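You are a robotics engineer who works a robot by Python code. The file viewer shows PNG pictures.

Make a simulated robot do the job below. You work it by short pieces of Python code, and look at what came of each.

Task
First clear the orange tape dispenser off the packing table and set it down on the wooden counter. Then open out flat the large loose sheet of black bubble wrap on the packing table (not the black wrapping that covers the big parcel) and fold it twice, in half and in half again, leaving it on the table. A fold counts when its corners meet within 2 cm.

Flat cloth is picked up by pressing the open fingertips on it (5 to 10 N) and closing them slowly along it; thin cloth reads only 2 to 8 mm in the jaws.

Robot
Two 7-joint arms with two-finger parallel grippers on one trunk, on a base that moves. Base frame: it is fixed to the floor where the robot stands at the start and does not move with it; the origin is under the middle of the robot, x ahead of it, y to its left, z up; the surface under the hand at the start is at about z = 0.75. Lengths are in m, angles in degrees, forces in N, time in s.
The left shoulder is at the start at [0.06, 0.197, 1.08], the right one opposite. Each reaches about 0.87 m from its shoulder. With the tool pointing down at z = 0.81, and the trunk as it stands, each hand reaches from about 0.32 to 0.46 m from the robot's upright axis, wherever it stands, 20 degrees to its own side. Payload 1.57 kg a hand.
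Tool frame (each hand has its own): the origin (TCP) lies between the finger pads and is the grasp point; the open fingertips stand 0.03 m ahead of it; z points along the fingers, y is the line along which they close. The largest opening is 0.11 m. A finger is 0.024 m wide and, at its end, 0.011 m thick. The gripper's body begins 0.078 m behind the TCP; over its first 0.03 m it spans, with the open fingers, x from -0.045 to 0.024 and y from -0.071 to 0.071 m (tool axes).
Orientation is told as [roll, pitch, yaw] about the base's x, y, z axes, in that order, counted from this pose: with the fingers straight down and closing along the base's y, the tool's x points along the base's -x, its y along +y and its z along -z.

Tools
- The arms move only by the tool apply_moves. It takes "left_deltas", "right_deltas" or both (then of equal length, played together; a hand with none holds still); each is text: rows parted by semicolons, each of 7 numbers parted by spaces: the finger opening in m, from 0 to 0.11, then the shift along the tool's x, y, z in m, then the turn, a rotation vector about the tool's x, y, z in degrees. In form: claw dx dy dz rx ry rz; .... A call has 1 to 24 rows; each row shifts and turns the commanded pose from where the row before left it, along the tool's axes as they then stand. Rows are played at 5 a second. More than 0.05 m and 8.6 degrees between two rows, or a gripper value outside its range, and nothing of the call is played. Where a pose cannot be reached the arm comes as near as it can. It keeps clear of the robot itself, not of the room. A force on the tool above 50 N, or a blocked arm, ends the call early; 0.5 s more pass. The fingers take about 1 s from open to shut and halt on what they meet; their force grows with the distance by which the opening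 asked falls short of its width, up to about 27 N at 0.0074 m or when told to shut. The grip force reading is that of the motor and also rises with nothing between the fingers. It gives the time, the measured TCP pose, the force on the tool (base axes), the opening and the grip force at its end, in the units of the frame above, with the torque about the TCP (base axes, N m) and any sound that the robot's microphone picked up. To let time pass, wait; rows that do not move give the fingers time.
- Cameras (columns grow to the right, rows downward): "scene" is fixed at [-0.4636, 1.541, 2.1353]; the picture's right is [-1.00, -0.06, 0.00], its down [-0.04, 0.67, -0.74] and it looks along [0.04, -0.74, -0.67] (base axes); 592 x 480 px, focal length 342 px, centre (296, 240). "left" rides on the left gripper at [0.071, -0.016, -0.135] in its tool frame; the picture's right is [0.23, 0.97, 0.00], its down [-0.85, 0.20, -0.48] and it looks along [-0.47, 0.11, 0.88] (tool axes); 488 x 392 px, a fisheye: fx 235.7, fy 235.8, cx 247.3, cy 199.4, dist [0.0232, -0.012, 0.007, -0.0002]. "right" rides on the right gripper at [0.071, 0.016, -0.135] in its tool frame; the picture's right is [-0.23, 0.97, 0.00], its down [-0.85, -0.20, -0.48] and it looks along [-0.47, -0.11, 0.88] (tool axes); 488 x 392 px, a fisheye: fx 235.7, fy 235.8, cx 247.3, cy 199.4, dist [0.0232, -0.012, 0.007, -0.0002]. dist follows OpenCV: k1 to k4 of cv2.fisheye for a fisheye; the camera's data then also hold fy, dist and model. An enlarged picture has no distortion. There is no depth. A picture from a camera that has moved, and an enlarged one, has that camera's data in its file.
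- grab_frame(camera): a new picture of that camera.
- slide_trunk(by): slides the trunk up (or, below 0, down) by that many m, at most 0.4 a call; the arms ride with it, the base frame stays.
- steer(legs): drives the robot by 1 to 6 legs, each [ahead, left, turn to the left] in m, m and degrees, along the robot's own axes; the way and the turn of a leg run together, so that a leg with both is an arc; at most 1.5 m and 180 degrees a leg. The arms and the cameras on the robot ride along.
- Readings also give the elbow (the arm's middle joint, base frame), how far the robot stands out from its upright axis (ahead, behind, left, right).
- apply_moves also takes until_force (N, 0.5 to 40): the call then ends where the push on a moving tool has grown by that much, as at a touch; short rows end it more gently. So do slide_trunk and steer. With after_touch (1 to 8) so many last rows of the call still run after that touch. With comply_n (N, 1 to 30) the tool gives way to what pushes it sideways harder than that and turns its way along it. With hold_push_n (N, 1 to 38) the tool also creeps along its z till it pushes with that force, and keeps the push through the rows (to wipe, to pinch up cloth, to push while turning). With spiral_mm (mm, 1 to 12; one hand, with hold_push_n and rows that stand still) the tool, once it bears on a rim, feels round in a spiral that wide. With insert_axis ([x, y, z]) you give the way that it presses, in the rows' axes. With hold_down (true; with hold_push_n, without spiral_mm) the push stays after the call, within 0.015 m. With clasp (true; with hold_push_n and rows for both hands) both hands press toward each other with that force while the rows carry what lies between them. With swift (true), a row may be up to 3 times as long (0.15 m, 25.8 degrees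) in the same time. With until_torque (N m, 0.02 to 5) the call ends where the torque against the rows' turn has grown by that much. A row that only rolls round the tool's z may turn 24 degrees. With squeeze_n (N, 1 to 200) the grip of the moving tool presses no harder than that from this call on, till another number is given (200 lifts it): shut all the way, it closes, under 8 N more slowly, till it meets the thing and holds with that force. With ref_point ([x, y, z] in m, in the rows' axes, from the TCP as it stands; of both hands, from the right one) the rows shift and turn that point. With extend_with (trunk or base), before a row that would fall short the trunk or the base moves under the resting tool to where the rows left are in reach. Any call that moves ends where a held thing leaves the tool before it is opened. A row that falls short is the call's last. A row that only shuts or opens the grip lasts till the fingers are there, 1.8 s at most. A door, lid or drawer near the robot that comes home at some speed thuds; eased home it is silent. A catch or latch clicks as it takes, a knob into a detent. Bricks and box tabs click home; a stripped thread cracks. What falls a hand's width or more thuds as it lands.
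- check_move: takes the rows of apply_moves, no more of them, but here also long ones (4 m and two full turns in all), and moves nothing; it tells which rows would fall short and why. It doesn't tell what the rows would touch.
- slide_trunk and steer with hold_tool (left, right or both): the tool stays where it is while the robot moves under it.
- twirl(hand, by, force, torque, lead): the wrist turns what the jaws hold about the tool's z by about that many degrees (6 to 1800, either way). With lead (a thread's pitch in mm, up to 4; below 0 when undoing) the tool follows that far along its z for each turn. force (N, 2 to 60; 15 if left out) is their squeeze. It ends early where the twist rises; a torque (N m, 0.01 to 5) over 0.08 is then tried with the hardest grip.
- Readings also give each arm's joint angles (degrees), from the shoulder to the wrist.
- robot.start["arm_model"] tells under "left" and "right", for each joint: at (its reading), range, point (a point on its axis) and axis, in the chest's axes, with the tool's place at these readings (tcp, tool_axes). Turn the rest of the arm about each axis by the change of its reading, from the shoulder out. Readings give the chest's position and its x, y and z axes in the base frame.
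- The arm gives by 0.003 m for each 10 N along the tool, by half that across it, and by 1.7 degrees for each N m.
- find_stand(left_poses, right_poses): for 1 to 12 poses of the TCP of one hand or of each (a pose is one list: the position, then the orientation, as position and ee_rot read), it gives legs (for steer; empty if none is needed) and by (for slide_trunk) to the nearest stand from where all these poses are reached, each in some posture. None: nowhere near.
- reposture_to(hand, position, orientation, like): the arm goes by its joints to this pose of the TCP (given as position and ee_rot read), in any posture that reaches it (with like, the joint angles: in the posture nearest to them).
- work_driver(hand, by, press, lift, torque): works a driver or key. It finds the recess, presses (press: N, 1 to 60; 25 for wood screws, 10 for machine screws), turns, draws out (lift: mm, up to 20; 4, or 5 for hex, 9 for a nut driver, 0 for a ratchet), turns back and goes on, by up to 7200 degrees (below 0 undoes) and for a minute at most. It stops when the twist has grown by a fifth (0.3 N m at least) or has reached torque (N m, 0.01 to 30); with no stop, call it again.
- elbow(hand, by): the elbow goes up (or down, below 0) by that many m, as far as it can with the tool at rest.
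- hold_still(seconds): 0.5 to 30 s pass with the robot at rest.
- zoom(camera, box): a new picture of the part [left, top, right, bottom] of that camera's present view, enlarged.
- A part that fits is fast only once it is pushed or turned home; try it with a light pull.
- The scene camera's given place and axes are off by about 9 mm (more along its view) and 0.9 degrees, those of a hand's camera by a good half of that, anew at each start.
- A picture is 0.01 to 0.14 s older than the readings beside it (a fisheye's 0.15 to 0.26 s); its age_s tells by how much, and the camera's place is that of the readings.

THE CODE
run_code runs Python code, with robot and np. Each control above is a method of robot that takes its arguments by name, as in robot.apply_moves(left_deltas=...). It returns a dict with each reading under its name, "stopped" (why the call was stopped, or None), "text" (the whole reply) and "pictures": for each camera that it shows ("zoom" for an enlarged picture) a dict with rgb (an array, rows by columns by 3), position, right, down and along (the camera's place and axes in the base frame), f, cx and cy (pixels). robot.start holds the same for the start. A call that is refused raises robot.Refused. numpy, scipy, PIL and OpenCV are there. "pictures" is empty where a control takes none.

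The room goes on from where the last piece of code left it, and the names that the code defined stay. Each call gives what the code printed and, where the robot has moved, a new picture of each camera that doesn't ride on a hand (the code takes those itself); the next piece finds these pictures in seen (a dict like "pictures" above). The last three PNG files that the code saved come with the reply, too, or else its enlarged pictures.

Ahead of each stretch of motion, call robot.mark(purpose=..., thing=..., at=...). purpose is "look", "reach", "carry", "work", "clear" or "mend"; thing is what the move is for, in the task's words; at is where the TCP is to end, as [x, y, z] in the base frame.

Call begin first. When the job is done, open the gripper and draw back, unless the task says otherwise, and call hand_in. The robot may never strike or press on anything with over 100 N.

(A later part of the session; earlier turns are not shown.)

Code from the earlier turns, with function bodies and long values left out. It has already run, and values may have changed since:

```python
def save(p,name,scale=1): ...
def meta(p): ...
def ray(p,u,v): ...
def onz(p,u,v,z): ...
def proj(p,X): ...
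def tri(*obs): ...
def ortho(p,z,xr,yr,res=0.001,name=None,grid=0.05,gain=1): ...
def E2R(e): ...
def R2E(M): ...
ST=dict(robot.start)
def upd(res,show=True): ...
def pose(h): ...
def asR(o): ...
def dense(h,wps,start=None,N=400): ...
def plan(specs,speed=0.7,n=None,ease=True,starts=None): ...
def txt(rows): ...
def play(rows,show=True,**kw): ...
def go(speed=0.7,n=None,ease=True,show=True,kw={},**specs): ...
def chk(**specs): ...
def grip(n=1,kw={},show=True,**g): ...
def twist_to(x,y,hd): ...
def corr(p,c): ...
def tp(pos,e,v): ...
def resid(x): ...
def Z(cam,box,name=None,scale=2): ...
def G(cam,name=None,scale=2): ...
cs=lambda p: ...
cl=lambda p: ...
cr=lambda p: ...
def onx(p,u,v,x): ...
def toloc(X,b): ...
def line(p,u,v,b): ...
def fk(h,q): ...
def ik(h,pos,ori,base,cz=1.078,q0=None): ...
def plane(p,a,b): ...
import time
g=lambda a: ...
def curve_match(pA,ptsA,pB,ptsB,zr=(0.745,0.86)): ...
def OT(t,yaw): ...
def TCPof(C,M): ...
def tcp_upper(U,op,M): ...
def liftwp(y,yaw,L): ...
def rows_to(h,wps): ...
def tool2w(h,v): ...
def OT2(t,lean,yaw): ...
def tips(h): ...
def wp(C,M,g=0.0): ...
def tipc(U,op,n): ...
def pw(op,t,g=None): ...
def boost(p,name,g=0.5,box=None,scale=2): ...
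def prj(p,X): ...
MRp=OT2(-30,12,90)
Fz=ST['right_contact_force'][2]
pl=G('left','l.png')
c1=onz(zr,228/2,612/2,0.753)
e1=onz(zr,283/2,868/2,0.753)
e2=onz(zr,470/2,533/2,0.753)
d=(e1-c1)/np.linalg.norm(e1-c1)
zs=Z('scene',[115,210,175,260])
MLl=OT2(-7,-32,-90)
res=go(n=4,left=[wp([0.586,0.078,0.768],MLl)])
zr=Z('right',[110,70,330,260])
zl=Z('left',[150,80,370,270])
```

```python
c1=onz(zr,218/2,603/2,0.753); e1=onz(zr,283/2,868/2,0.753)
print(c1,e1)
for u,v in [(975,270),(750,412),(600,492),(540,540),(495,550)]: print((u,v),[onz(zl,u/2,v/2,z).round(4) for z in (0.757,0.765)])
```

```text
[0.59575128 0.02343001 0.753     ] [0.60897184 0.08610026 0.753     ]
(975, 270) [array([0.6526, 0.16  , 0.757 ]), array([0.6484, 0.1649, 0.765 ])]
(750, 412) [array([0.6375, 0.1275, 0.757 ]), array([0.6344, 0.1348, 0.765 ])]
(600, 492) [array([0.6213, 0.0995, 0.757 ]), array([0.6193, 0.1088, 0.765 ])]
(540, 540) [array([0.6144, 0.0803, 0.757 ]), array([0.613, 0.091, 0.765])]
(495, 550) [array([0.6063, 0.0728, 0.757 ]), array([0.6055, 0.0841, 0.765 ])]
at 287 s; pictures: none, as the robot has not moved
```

```python
MLl=OT2(-3,-32,-90)
res=go(n=5,ease=False,left=[wp([0.587,0.071,0.7665],OT2(-4,-32,-90)),wp([0.587,0.071,0.7585],MLl)])
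print(tips('left'),tips('right'))
time.sleep(0.4)
zr=Z('right',[110,70,330,260]); boost(zr,'r.png',0.5); zl=Z('left',[150,80,370,270]); boost(zl,'l.png',0.55)
```

```text
t 288.5 stopped: None
  left [0.5899, 0.0862, 0.7876] [-3.2, -31.8, -89.7] F [0.0, -0.7, 8.6] op 0.0037 gf 4.4 q [32.9, 58.2, 38.0, 102.8, -1.1, 33.9, -97.8]
  right [0.5392, 0.0394, 0.7873] [30.3, -12.1, 90.0] F [1.2, -2.1, 9.2] op 0.0051 gf 27.3 q [8.3, 78.5, 56.9, 73.4, -34.6, 74.3, -49.5]
  base [0.109, -0.0063, 0.1] chest [0.1079, -0.0092, 1.0795]
   ["left joints allow a turn about the tool's z of: [120.0, -320.0]", 'stops so far: 1']
[0.58830802 0.07040742 0.76214297] [0.52406417 0.04482951 0.76197359]
at 289 s; pictures: scene, r.png, l.png
```

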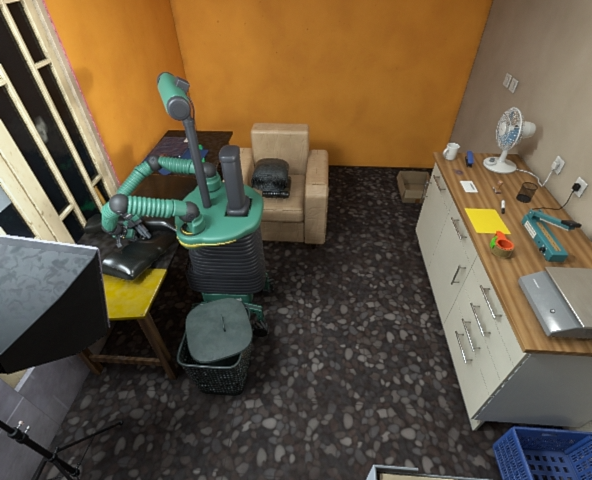

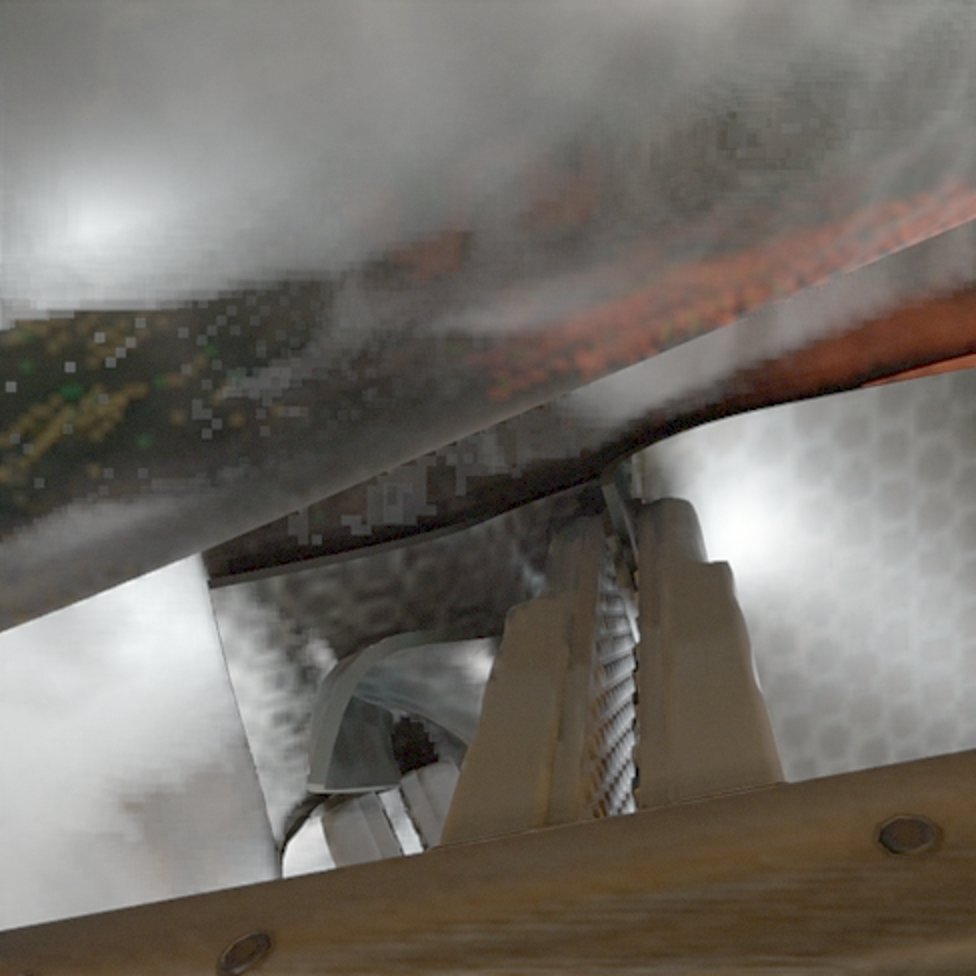

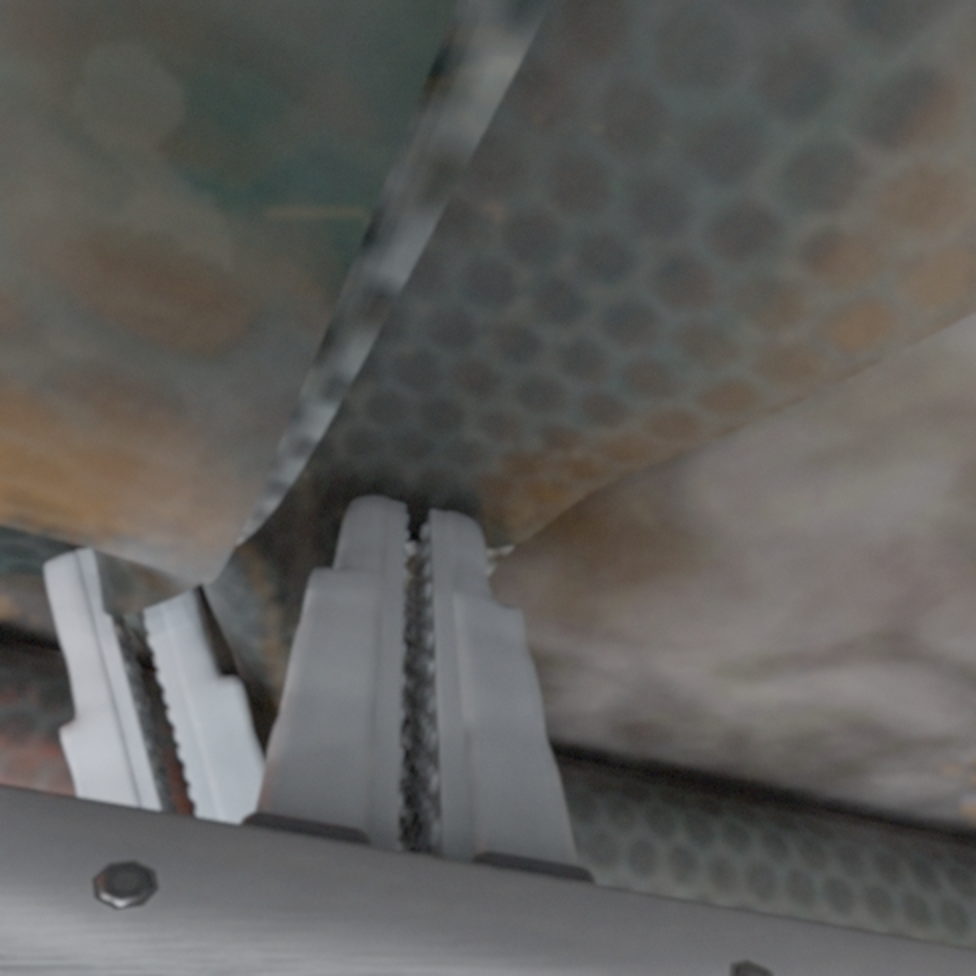

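```python
Mr=OT2(-20,12,90)
robot.mark(purpose="work",thing="second fold of the bubble wrap sheet",at=list(TCPof([0.515,0.045,0.83],Mr).round(3)))
res=go(n=6,right=[wp([0.520,0.042,0.785],OT2(-28,12,90)),wp([0.515,0.045,0.83],Mr)])
print(tips('left'),tips('right'))
time.sleep(0.6)
zr=Z('right',[100,70,330,260]); boost(zr,'r.png',0.6); pl=G('left','l.png'); ps=Z('scene',[90,205,200,315],'s.png')
```

```text
t 291.1 stopped: None
  left [0.5901, 0.0862, 0.7874] [-3.3, -31.8, -89.6] F [-2.1, -0.8, 10.5] op 0.0037 gf 4.4 q [32.9, 58.5, 37.9, 102.7, -1.1, 33.8, -97.9]
  right [0.5251, 0.0382, 0.8531] [20.0, -11.7, 89.9] F [0.0, -1.0, 0.4] op 0.005 gf 27.2 q [14.9, 64.2, 61.4, 92.0, -36.4, 64.6, -39.6]
  base [0.1089, -0.0063, 0.1] chest [0.1086, -0.0084, 1.0819]
   ["right joints allow a turn about the tool's z of: [250.0, -150.0]", 'stops so far: 1']
[0.5884833  0.07040587 0.7619455 ] [0.51484939 0.04393463 0.82549495]
at 291 s; pictures: scene, r.png, l.png, s.png
```

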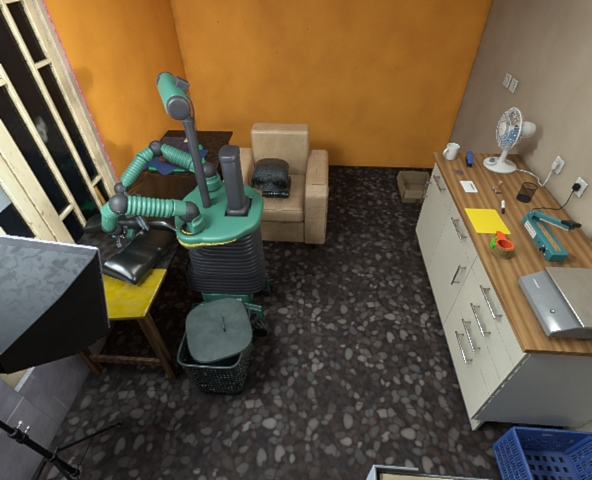

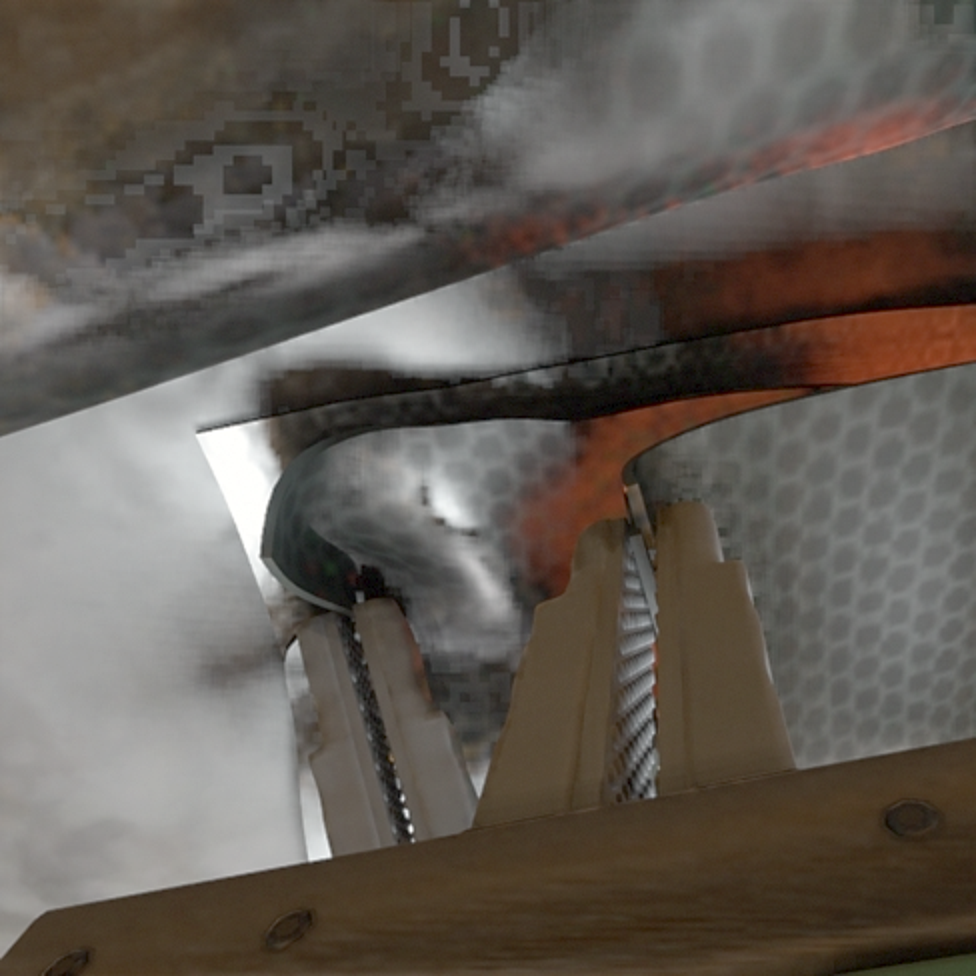

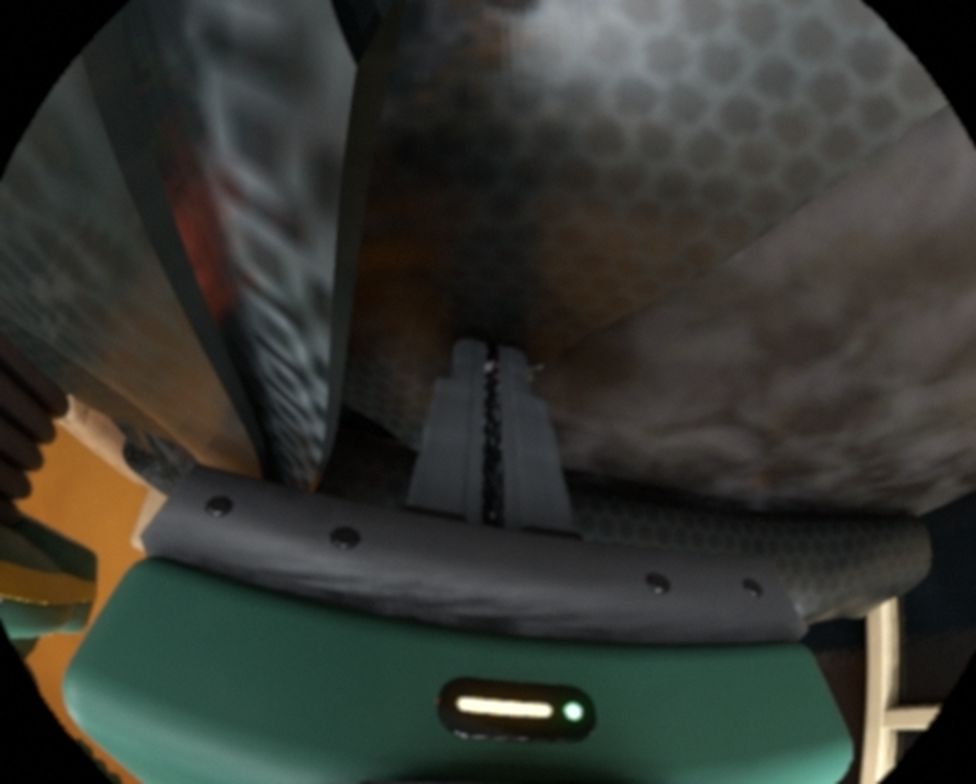

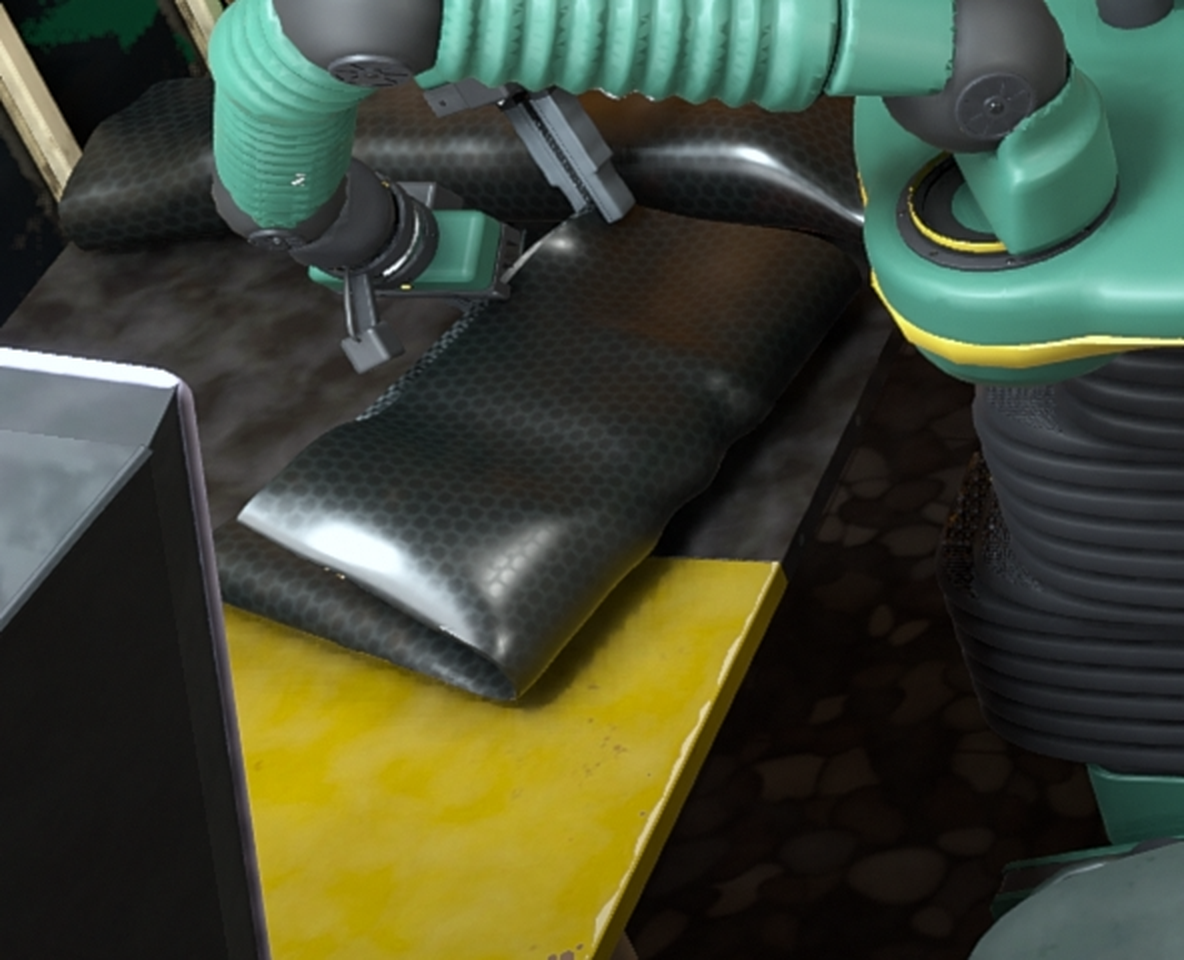

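```python
res=grip(1,left=0.011)
print(tips('left'),tips('right'))
time.sleep(0.6)
zr=Z('right',[100,70,330,260]); boost(zr,'r.png',0.6); zl=Z('left',[150,80,370,270]); boost(zl,'l.png',0.55)
```

```text
t 292.9 stopped: None
  left [0.5902, 0.0879, 0.7893] [-3.4, -32.0, -89.5] F [0.0, 0.1, 1.4] op 0.0115 gf 0.1 q [33.1, 58.2, 38.1, 102.8, -1.0, 34.0, -97.9]
  right [0.5256, 0.0381, 0.8532] [20.0, -11.7, 89.9] F [0.5, -0.6, -0.8] op 0.005 gf 26.7 q [15.0, 64.1, 61.4, 92.2, -36.4, 64.5, -39.5]
  base [0.1089, -0.0063, 0.1] chest [0.1114, -0.0086, 1.0817]
   ["left joints allow a turn about the tool's z of: [120.0, -320.0]", 'stops so far: 1']
[0.58855936 0.07201548 0.76390334] [0.51534939 0.04383463 0.82559495]
at 293 s; pictures: scene, r.png, l.png
```

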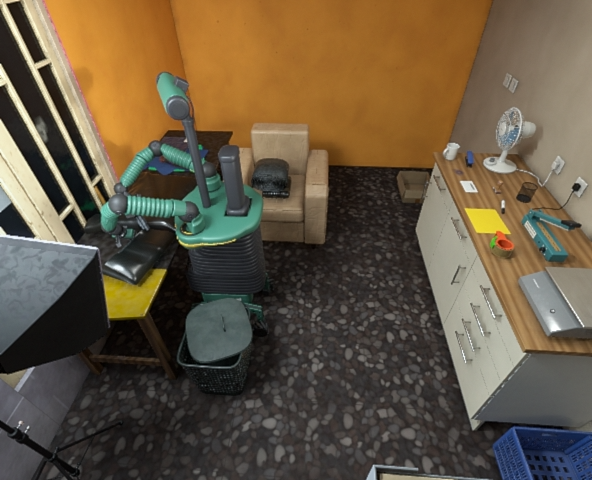

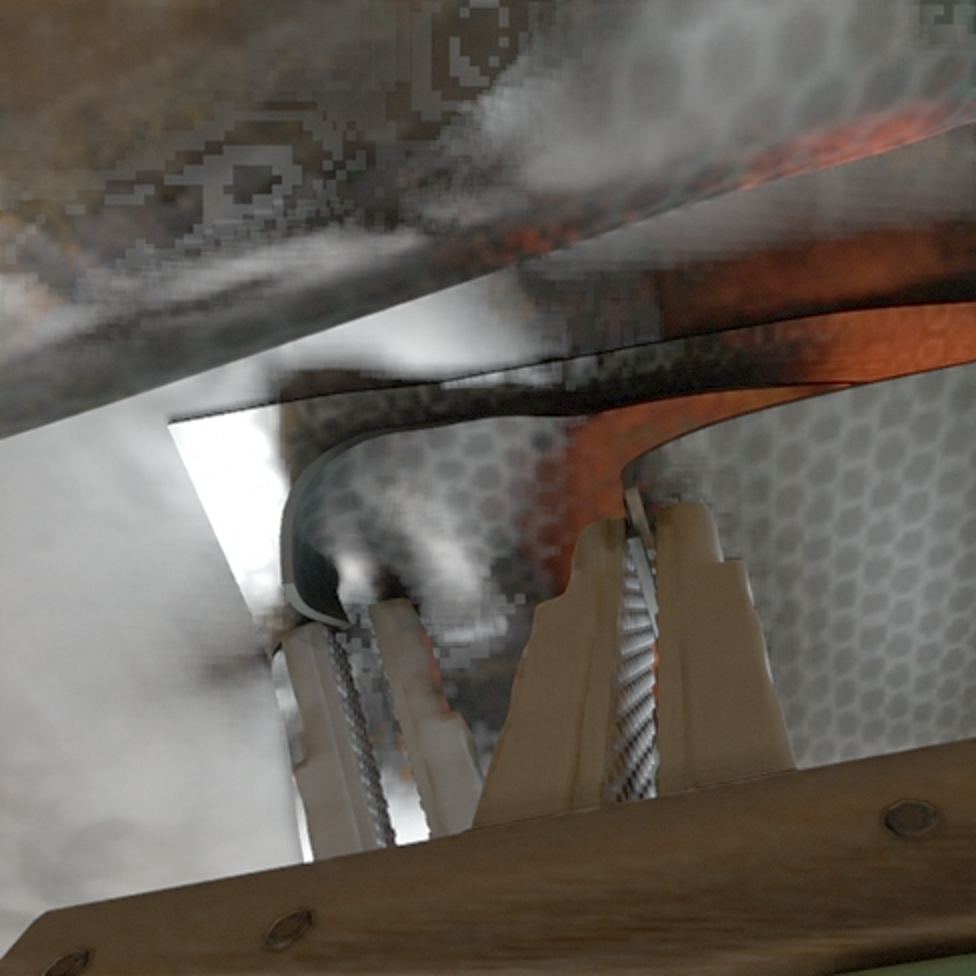

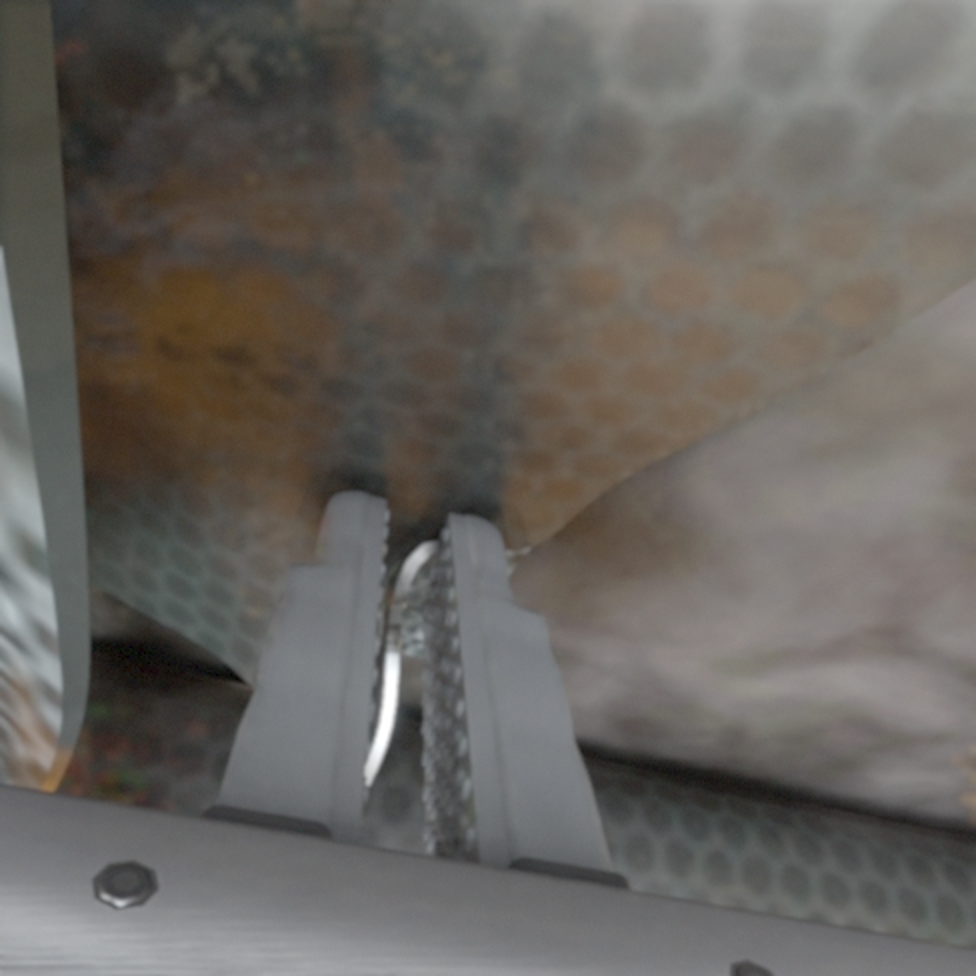

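```python
p,M=pose('left')
res=play({'left':rows_to('left',[(p+np.array([0,0,-0.0018]),asR(M),0.011),(p+np.array([0,0,-0.0036]),asR(M),0.011)])})
print(tips('left'))
print('corner',tri((zr,285/2,590/2),(zl,368/2,785/2)))
print('rim',tri((zr,345/2,625/2),(zl,395/2,610/2)))
print('L1',onz(zr,168/2,425/2,0.753),onz(zr,272/2,652/2,0.753),onz(zr,600/2,352/2,0.753),onz(zr,960/2,303/2,0.753))
time.sleep(0.5)
zr=Z('right',[110,130,250,250]); boost(zr,'r.png',0.6); zl=Z('left',[190,140,310,260]); boost(zl,'l.png',0.55)
```

```text
t 293.8 stopped: None
  left [0.5896, 0.0878, 0.7875] [-2.8, -32.1, -89.8] F [-0.3, -0.8, 19.0] op 0.0114 gf 0.1 q [33.3, 58.7, 38.1, 102.8, -1.3, 33.4, -98.3]
  right [0.5246, 0.0378, 0.8535] [20.0, -11.7, 89.9] F [-0.3, -0.5, -0.5] op 0.005 gf 27.1 q [14.9, 64.2, 61.4, 92.1, -36.5, 64.5, -39.6]
  base [0.109, -0.0063, 0.1] chest [0.1087, -0.0089, 1.0819]
   ["left joints allow a turn about the tool's z of: [120.0, -320.0]", 'stops so far: 1']
[0.5881901  0.07187206 0.76211668]
corner (array([0.5914, 0.0369, 0.7987]), [0.002, 0.002])
rim (array([0.5879, 0.0667, 0.7719]), [0.002, 0.002])
L1 [0.60382881 0.00934702 0.753     ] [0.61074218 0.07826574 0.753     ] [0.49500845 0.02318411 0.753     ] [0.37538873 0.04206977 0.753     ]
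at 294 s; pictures: scene, r.png, l.png
```

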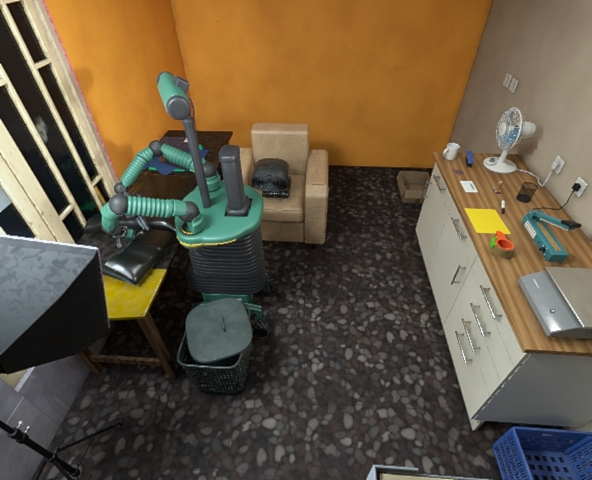

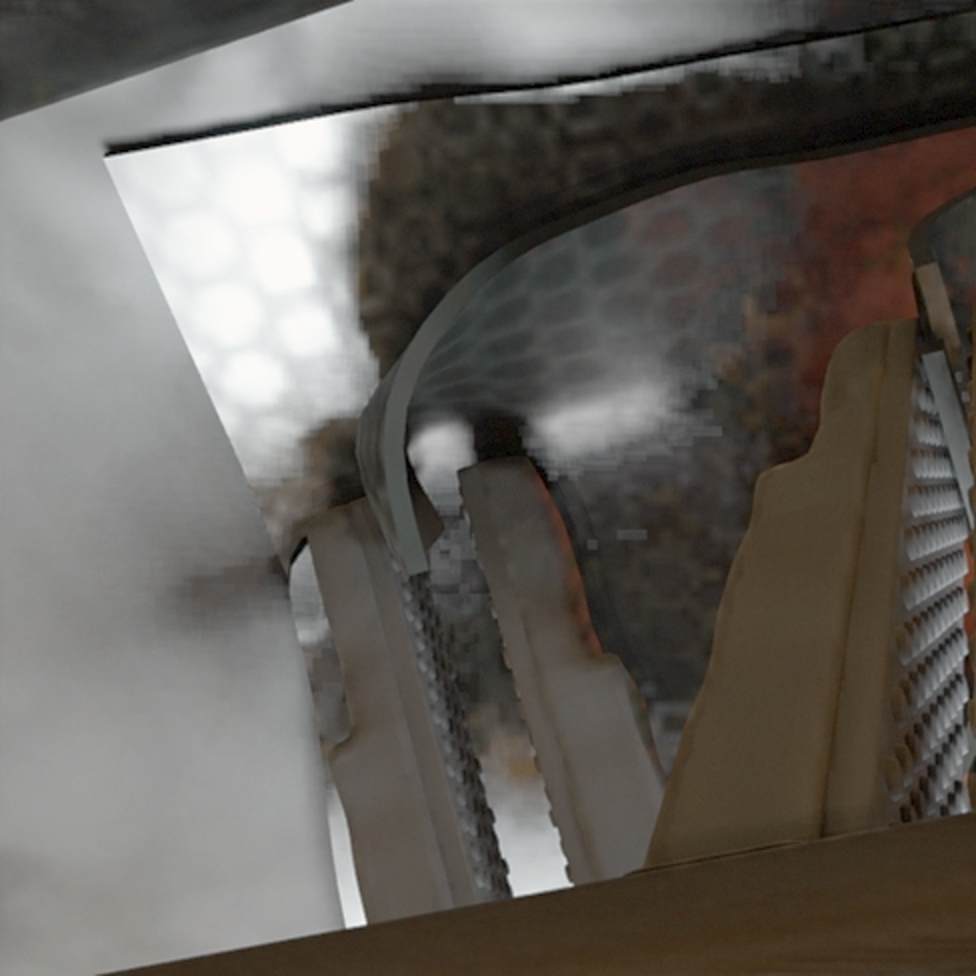

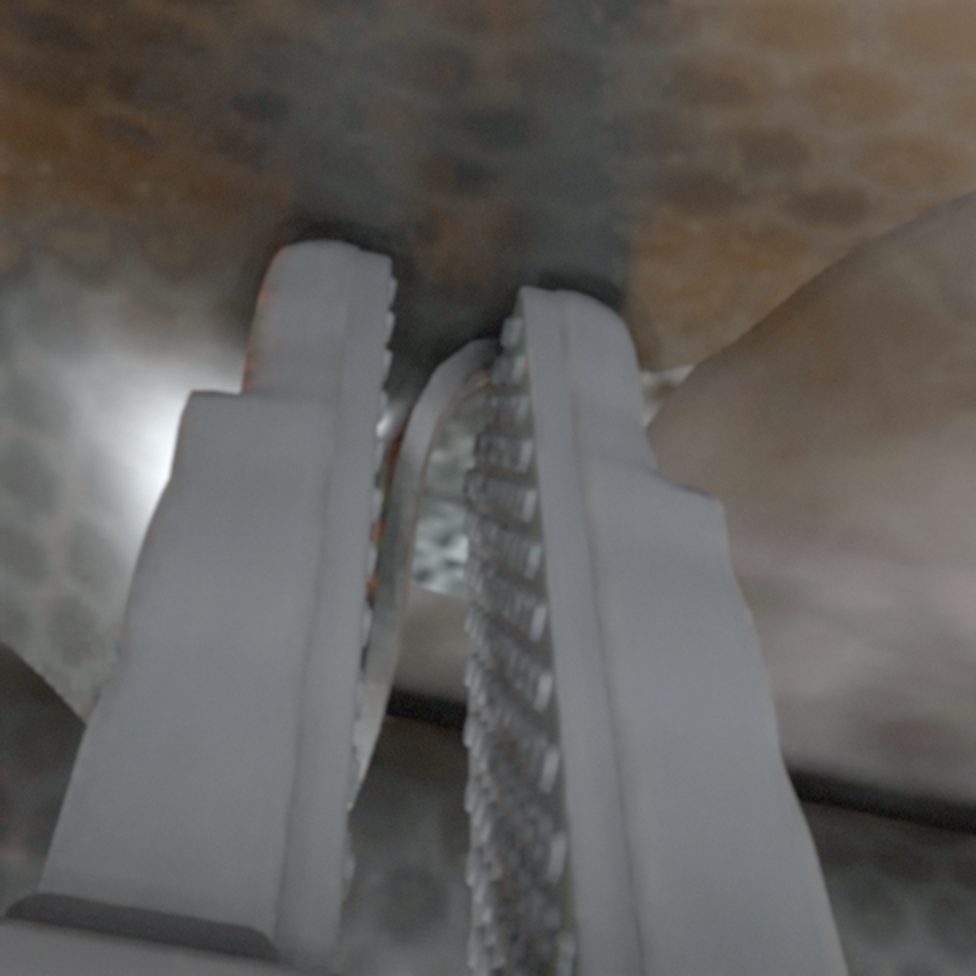

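```python
p,M=pose('left'); M=asR(M)
def corner_t(op): return np.array([0.012,-(op/2+0.011),0.03])
P0=p+M@corner_t(0.0114); print('contact',P0)
wl=[];N=5
for i in range(1,N+1):
    s=i/N; op=0.011+s*(0.046-0.011); Q=OT2(-3+s*12,-32,-90)
    wl.append((P0+np.array([0,0,0.0008*s])-Q@corner_t(op),Q,op))
rl=rows_to('left',wl)
rr=plan({'right':[wp([0.528,0.042,0.800],OT2(-22,12,90))]},n=N)['right']
print(robot.check_move(left_deltas=txt(rl),right_deltas=txt(rr))['text'])
res=play({'left':rl,'right':rr})
p,M=pose('left'); print('contact',p+asR(M)@corner_t(ST['left_opening']))
time.sleep(0.5)
zr=Z('right',[100,110,290,270]); boost(zr,'r.png',0.6); zl=Z('left',[150,110,350,270]); boost(zl,'l.png',0.55)
```

```text
contact [0.57147314 0.08241274 0.75643097]
every row is in reach
t 295.4 stopped: None
  left [0.5975, 0.0912, 0.7894] [8.0, -32.2, -89.8] F [-1.7, -0.7, 11.5] op 0.0434 gf 0.4 q [38.2, 56.7, 41.1, 112.1, -0.8, 17.6, -99.8]
  right [0.5396, 0.0364, 0.8285] [21.5, -12.0, 89.6] F [0.0, -1.3, 0.2] op 0.005 gf 27.1 q [13.1, 68.7, 59.2, 86.6, -37.0, 65.7, -42.6]
  base [0.1089, -0.0063, 0.1] chest [0.109, -0.0087, 1.0816]
   ["left joints allow a turn about the tool's z of: [130.0, -330.0]", "right joints allow a turn about the tool's z of: [260.0, -140.0]", 'stops so far: 1']
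contact [0.56932188 0.0830001  0.75401575]
at 296 s; pictures: scene, r.png, l.png
```

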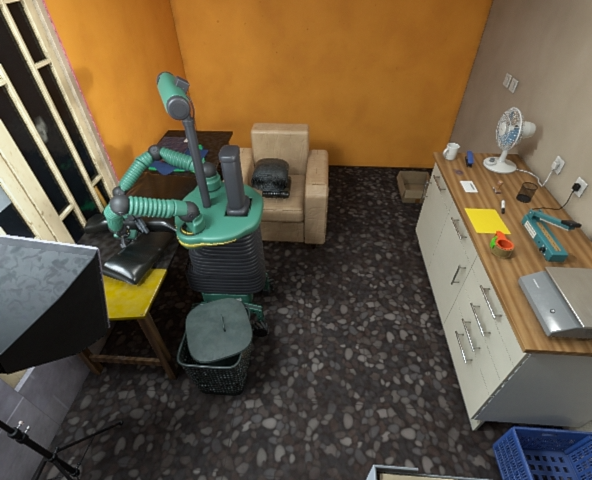

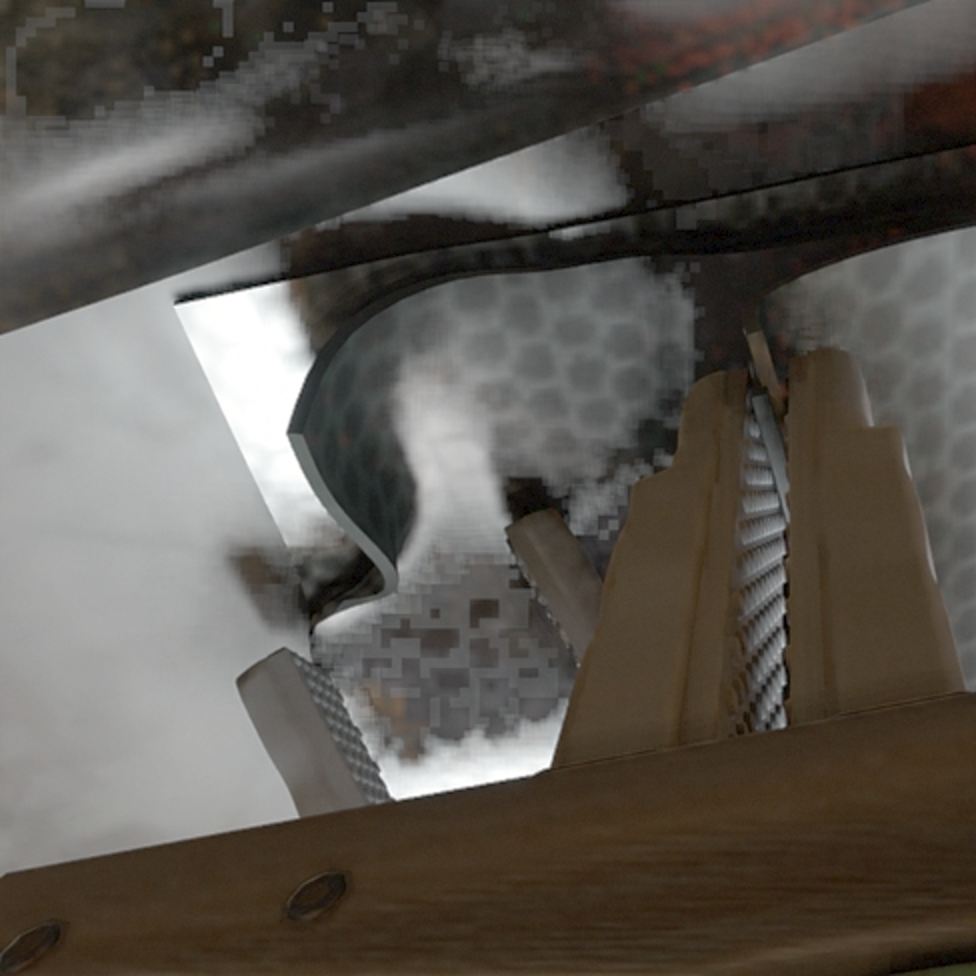

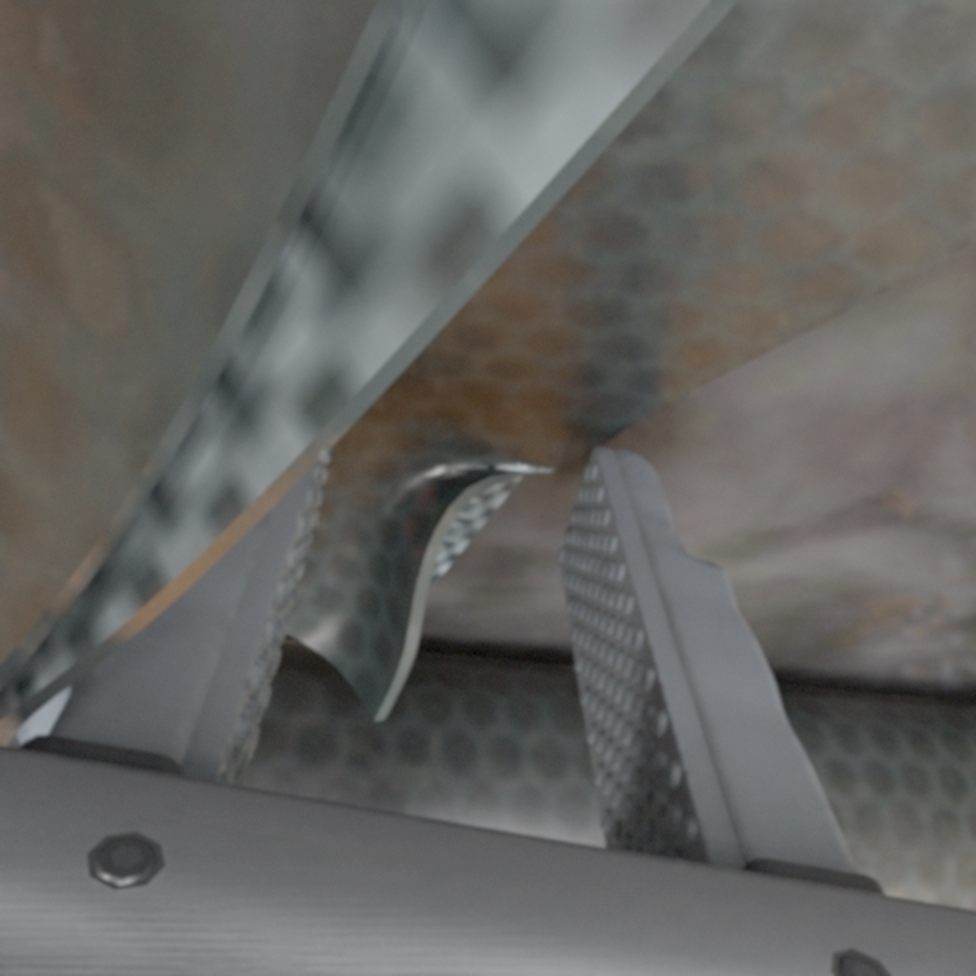

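```python
c1=onz(zr,175/2,303/2,0.753); print('L1',c1,onz(zr,285/2,545/2,0.753),onz(zr,560/2,230/2,0.753),onz(zr,960/2,147/2,0.753))
print('L2 corner',tri((zr,290/2,433/2),(zl,378/2,720/2)))
print('L2 kink',tri((zr,392/2,585/2),(zl,450/2,510/2)))
print('L2 rim out',tri((zr,314/2,628/2),(zl,552/2,470/2)))
Ml=OT2(-22,12,84)
chk(right=[wp([0.548,0.041,0.783],OT2(-24,12,87)),wp([0.585,0.035,0.772],Ml),wp([0.585,0.035,0.760],Ml)])
```

```text
L1 [0.61379915 0.00850452 0.753     ] [0.61935333 0.06022574 0.753     ] [0.54801968 0.01674594 0.753     ] [0.46271942 0.02593628 0.753     ]
L2 corner (array([0.6012, 0.0192, 0.7908]), [0.0004, 0.0004])
L2 kink (array([0.6033, 0.0687, 0.7673]), [0.0007, 0.0007])
L2 rim out (array([0.6211, 0.0762, 0.7607]), [0.0001, 0.0001])
every row is in reach
at 296 s; pictures: scene
```

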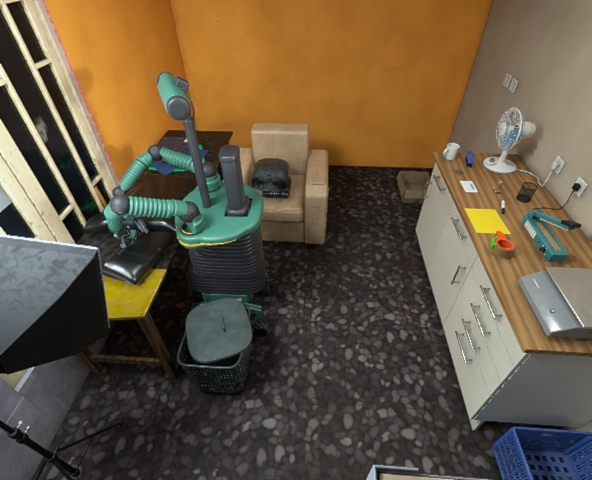

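```python
Ml=OT2(-21,12,84)
robot.mark(purpose="work",thing="second fold of the bubble wrap sheet",at=list(TCPof([0.594,0.035,0.762],Ml).round(3)))
W=[wp([0.552,0.041,0.786],OT2(-22,12,87)),wp([0.590,0.0355,0.775],Ml),wp([0.594,0.035,0.768],Ml)]
rows=plan({'right':W},n=8)
t=robot.check_move(right_deltas=txt(rows['right']))['text']; print(t)
if 'every row' in t:
    res=play(rows)
    print(tips('right'))
time.sleep(0.5)
zr=Z('right',[130,110,310,270]); boost(zr,'r.png',0.6); zl=Z('left',[150,110,350,270]); boost(zl,'l.png',0.55); ps=Z('scene',[90,205,200,315],'s.png')
```

```text
every row is in reach
t 297.7 stopped: None
  left [0.5989, 0.0902, 0.7905] [8.3, -32.0, -89.8] F [-0.2, -0.2, 11.5] op 0.0451 gf 0.0 q [38.1, 56.6, 41.0, 112.2, -0.9, 17.3, -99.7]
  right [0.6045, 0.029, 0.7946] [22.5, -10.1, 84.7] F [-1.2, -0.3, 3.1] op 0.0052 gf 26.7 q [6.4, 77.4, 54.8, 64.6, -36.3, 73.5, -47.7]
  base [0.1089, -0.0063, 0.1] chest [0.109, -0.0089, 1.0816]
   ["right joints allow a turn about the tool's z of: [250.0, -130.0]", 'stops so far: 1']
[0.59351755 0.03490021 0.76731313]
at 298 s; pictures: scene, r.png, l.png, s.png
```

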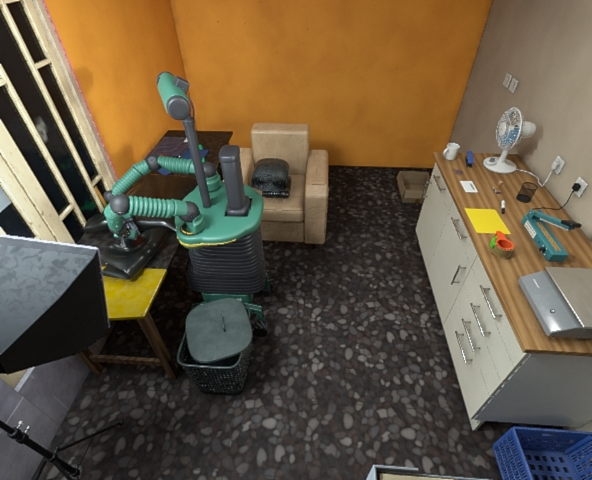

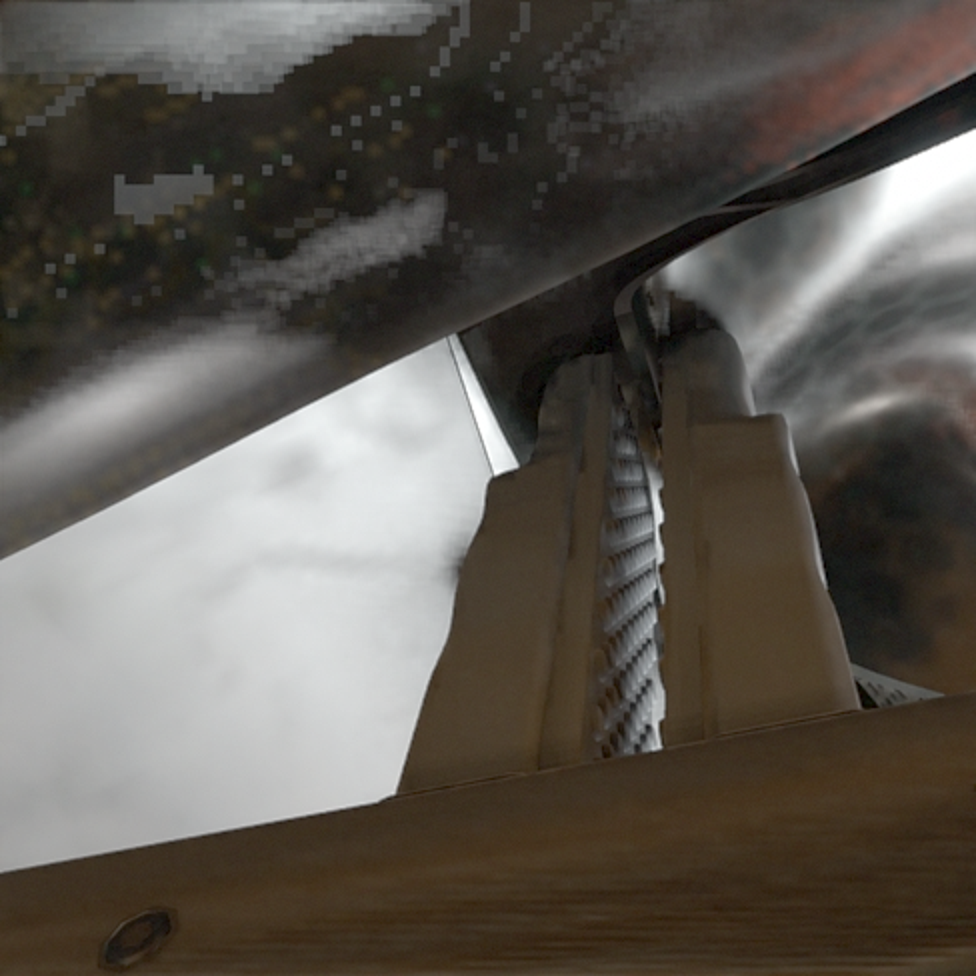

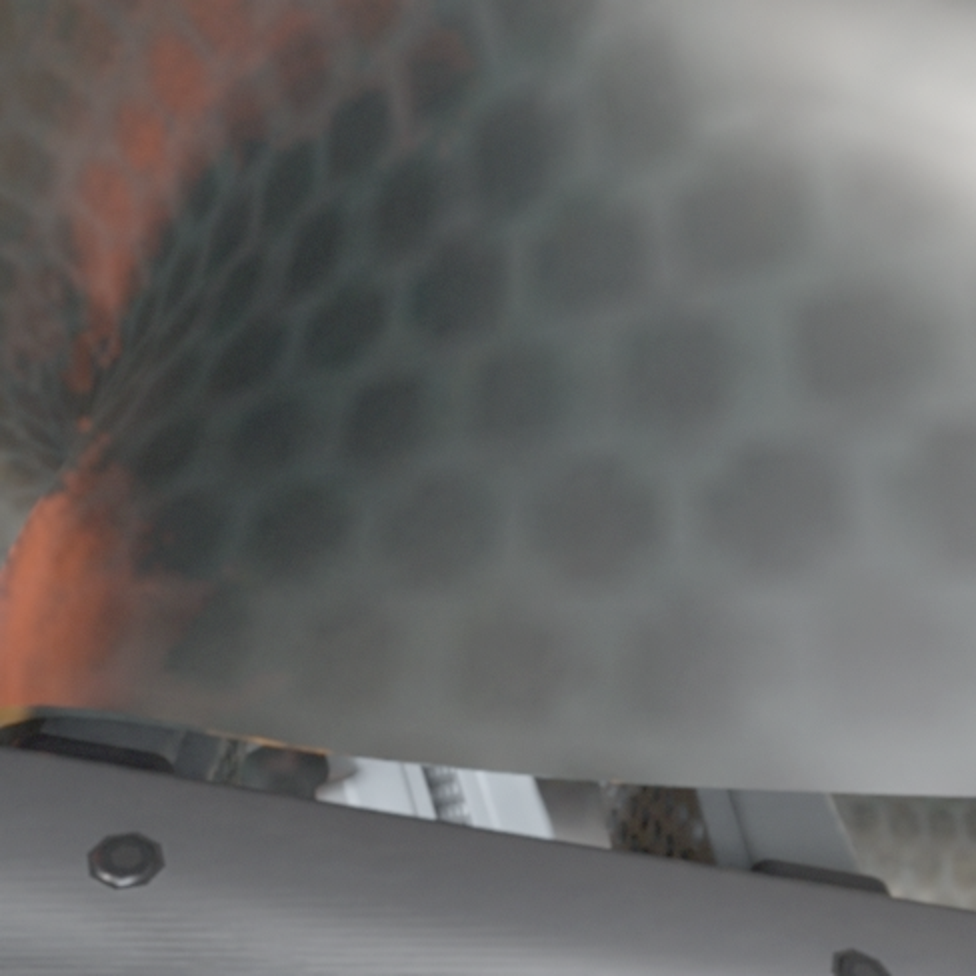

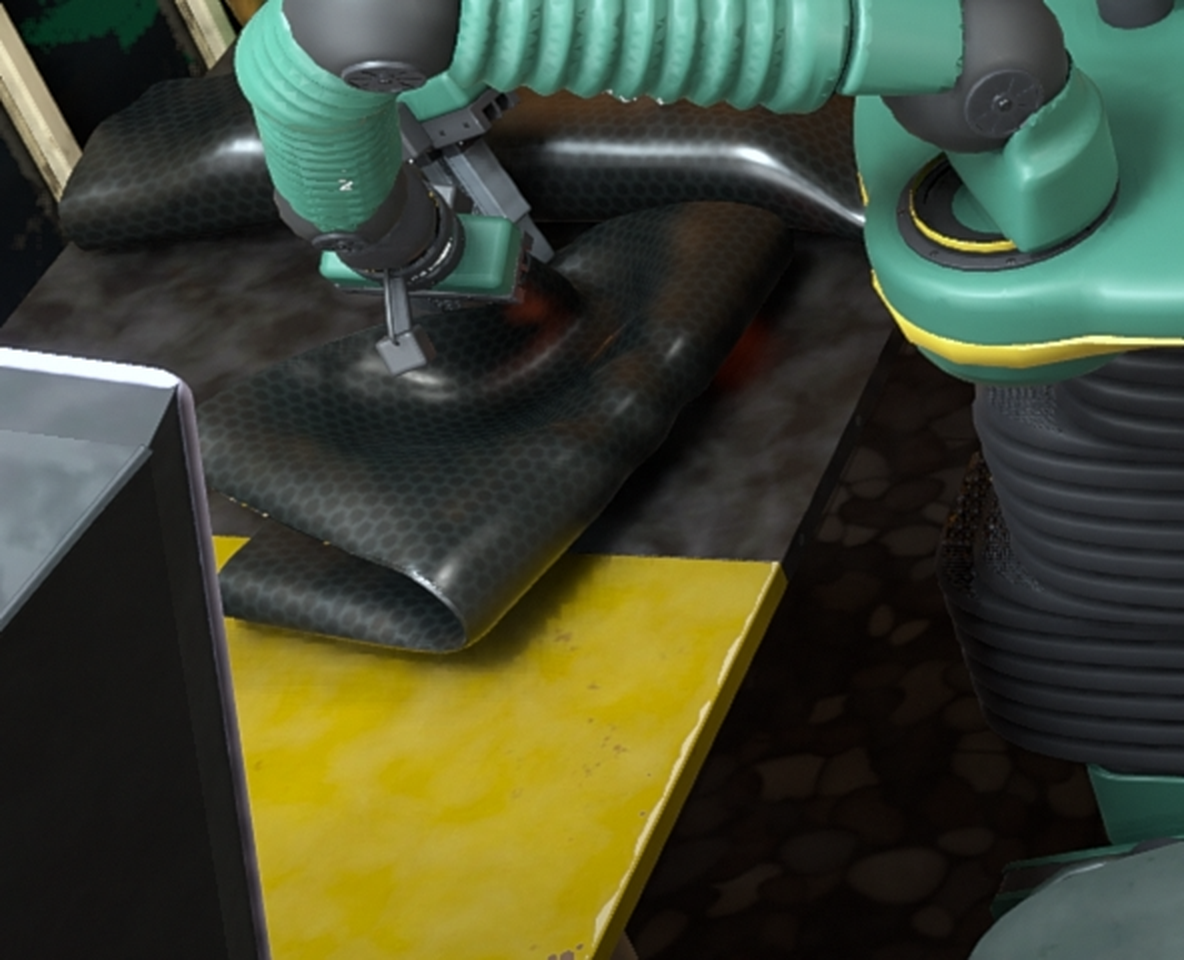

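```python
p,M=pose('right')
res=play({'right':rows_to('right',[(p+np.array([0,0,-0.002]),asR(M),0.0),(p+np.array([0,0,-0.004]),asR(M),0.0)])})
if not res['stopped'] and ST['right_contact_force'][2]>7:
    Mo=OT2(12,-12,-90)
    robot.mark(purpose="clear",thing="far corner of the bubble wrap sheet",at=list(TCPof([0.675,0.17,0.875],Mo).round(3)))
    W=[wp([0.607,0.078,0.776],OT2(9,-32,-90),0.04),wp([0.660,0.090,0.795],OT2(10,-28,-90),0.02),wp([0.675,0.17,0.875],Mo,0.0)]
    rows=plan({'left':W},speed=0.5)
    t=robot.check_move(left_deltas=txt(rows['left']))['text']; print(t)
    if 'every row' in t: res=play(rows)
print(tips('right'),tips('left'))
time.sleep(0.6)
zr=Z('right',[130,110,310,270]); boost(zr,'r.png',0.6); pl=G('left','l.png'); ps=Z('scene',[90,205,200,315],'s.png')
```

```text
t 298.7 stopped: None
  left [0.599, 0.0901, 0.7905] [8.3, -32.0, -89.8] F [-0.2, -0.3, 11.6] op 0.0451 gf 0.1 q [38.1, 56.6, 41.0, 112.2, -0.9, 17.3, -99.7]
  right [0.605, 0.0295, 0.7923] [22.5, -10.1, 84.7] F [-1.3, -0.4, 4.8] op 0.0054 gf 26.8 q [6.2, 77.8, 54.6, 64.3, -36.4, 73.3, -47.9]
  base [0.1089, -0.0063, 0.1] chest [0.1089, -0.0089, 1.0817]
   ["right joints allow a turn about the tool's z of: [250.0, -130.0]", 'stops so far: 1']
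[0.59401755 0.03540021 0.76501313] [0.60338557 0.07438415 0.76532504]
at 299 s; pictures: scene, r.png, l.png, s.png
```

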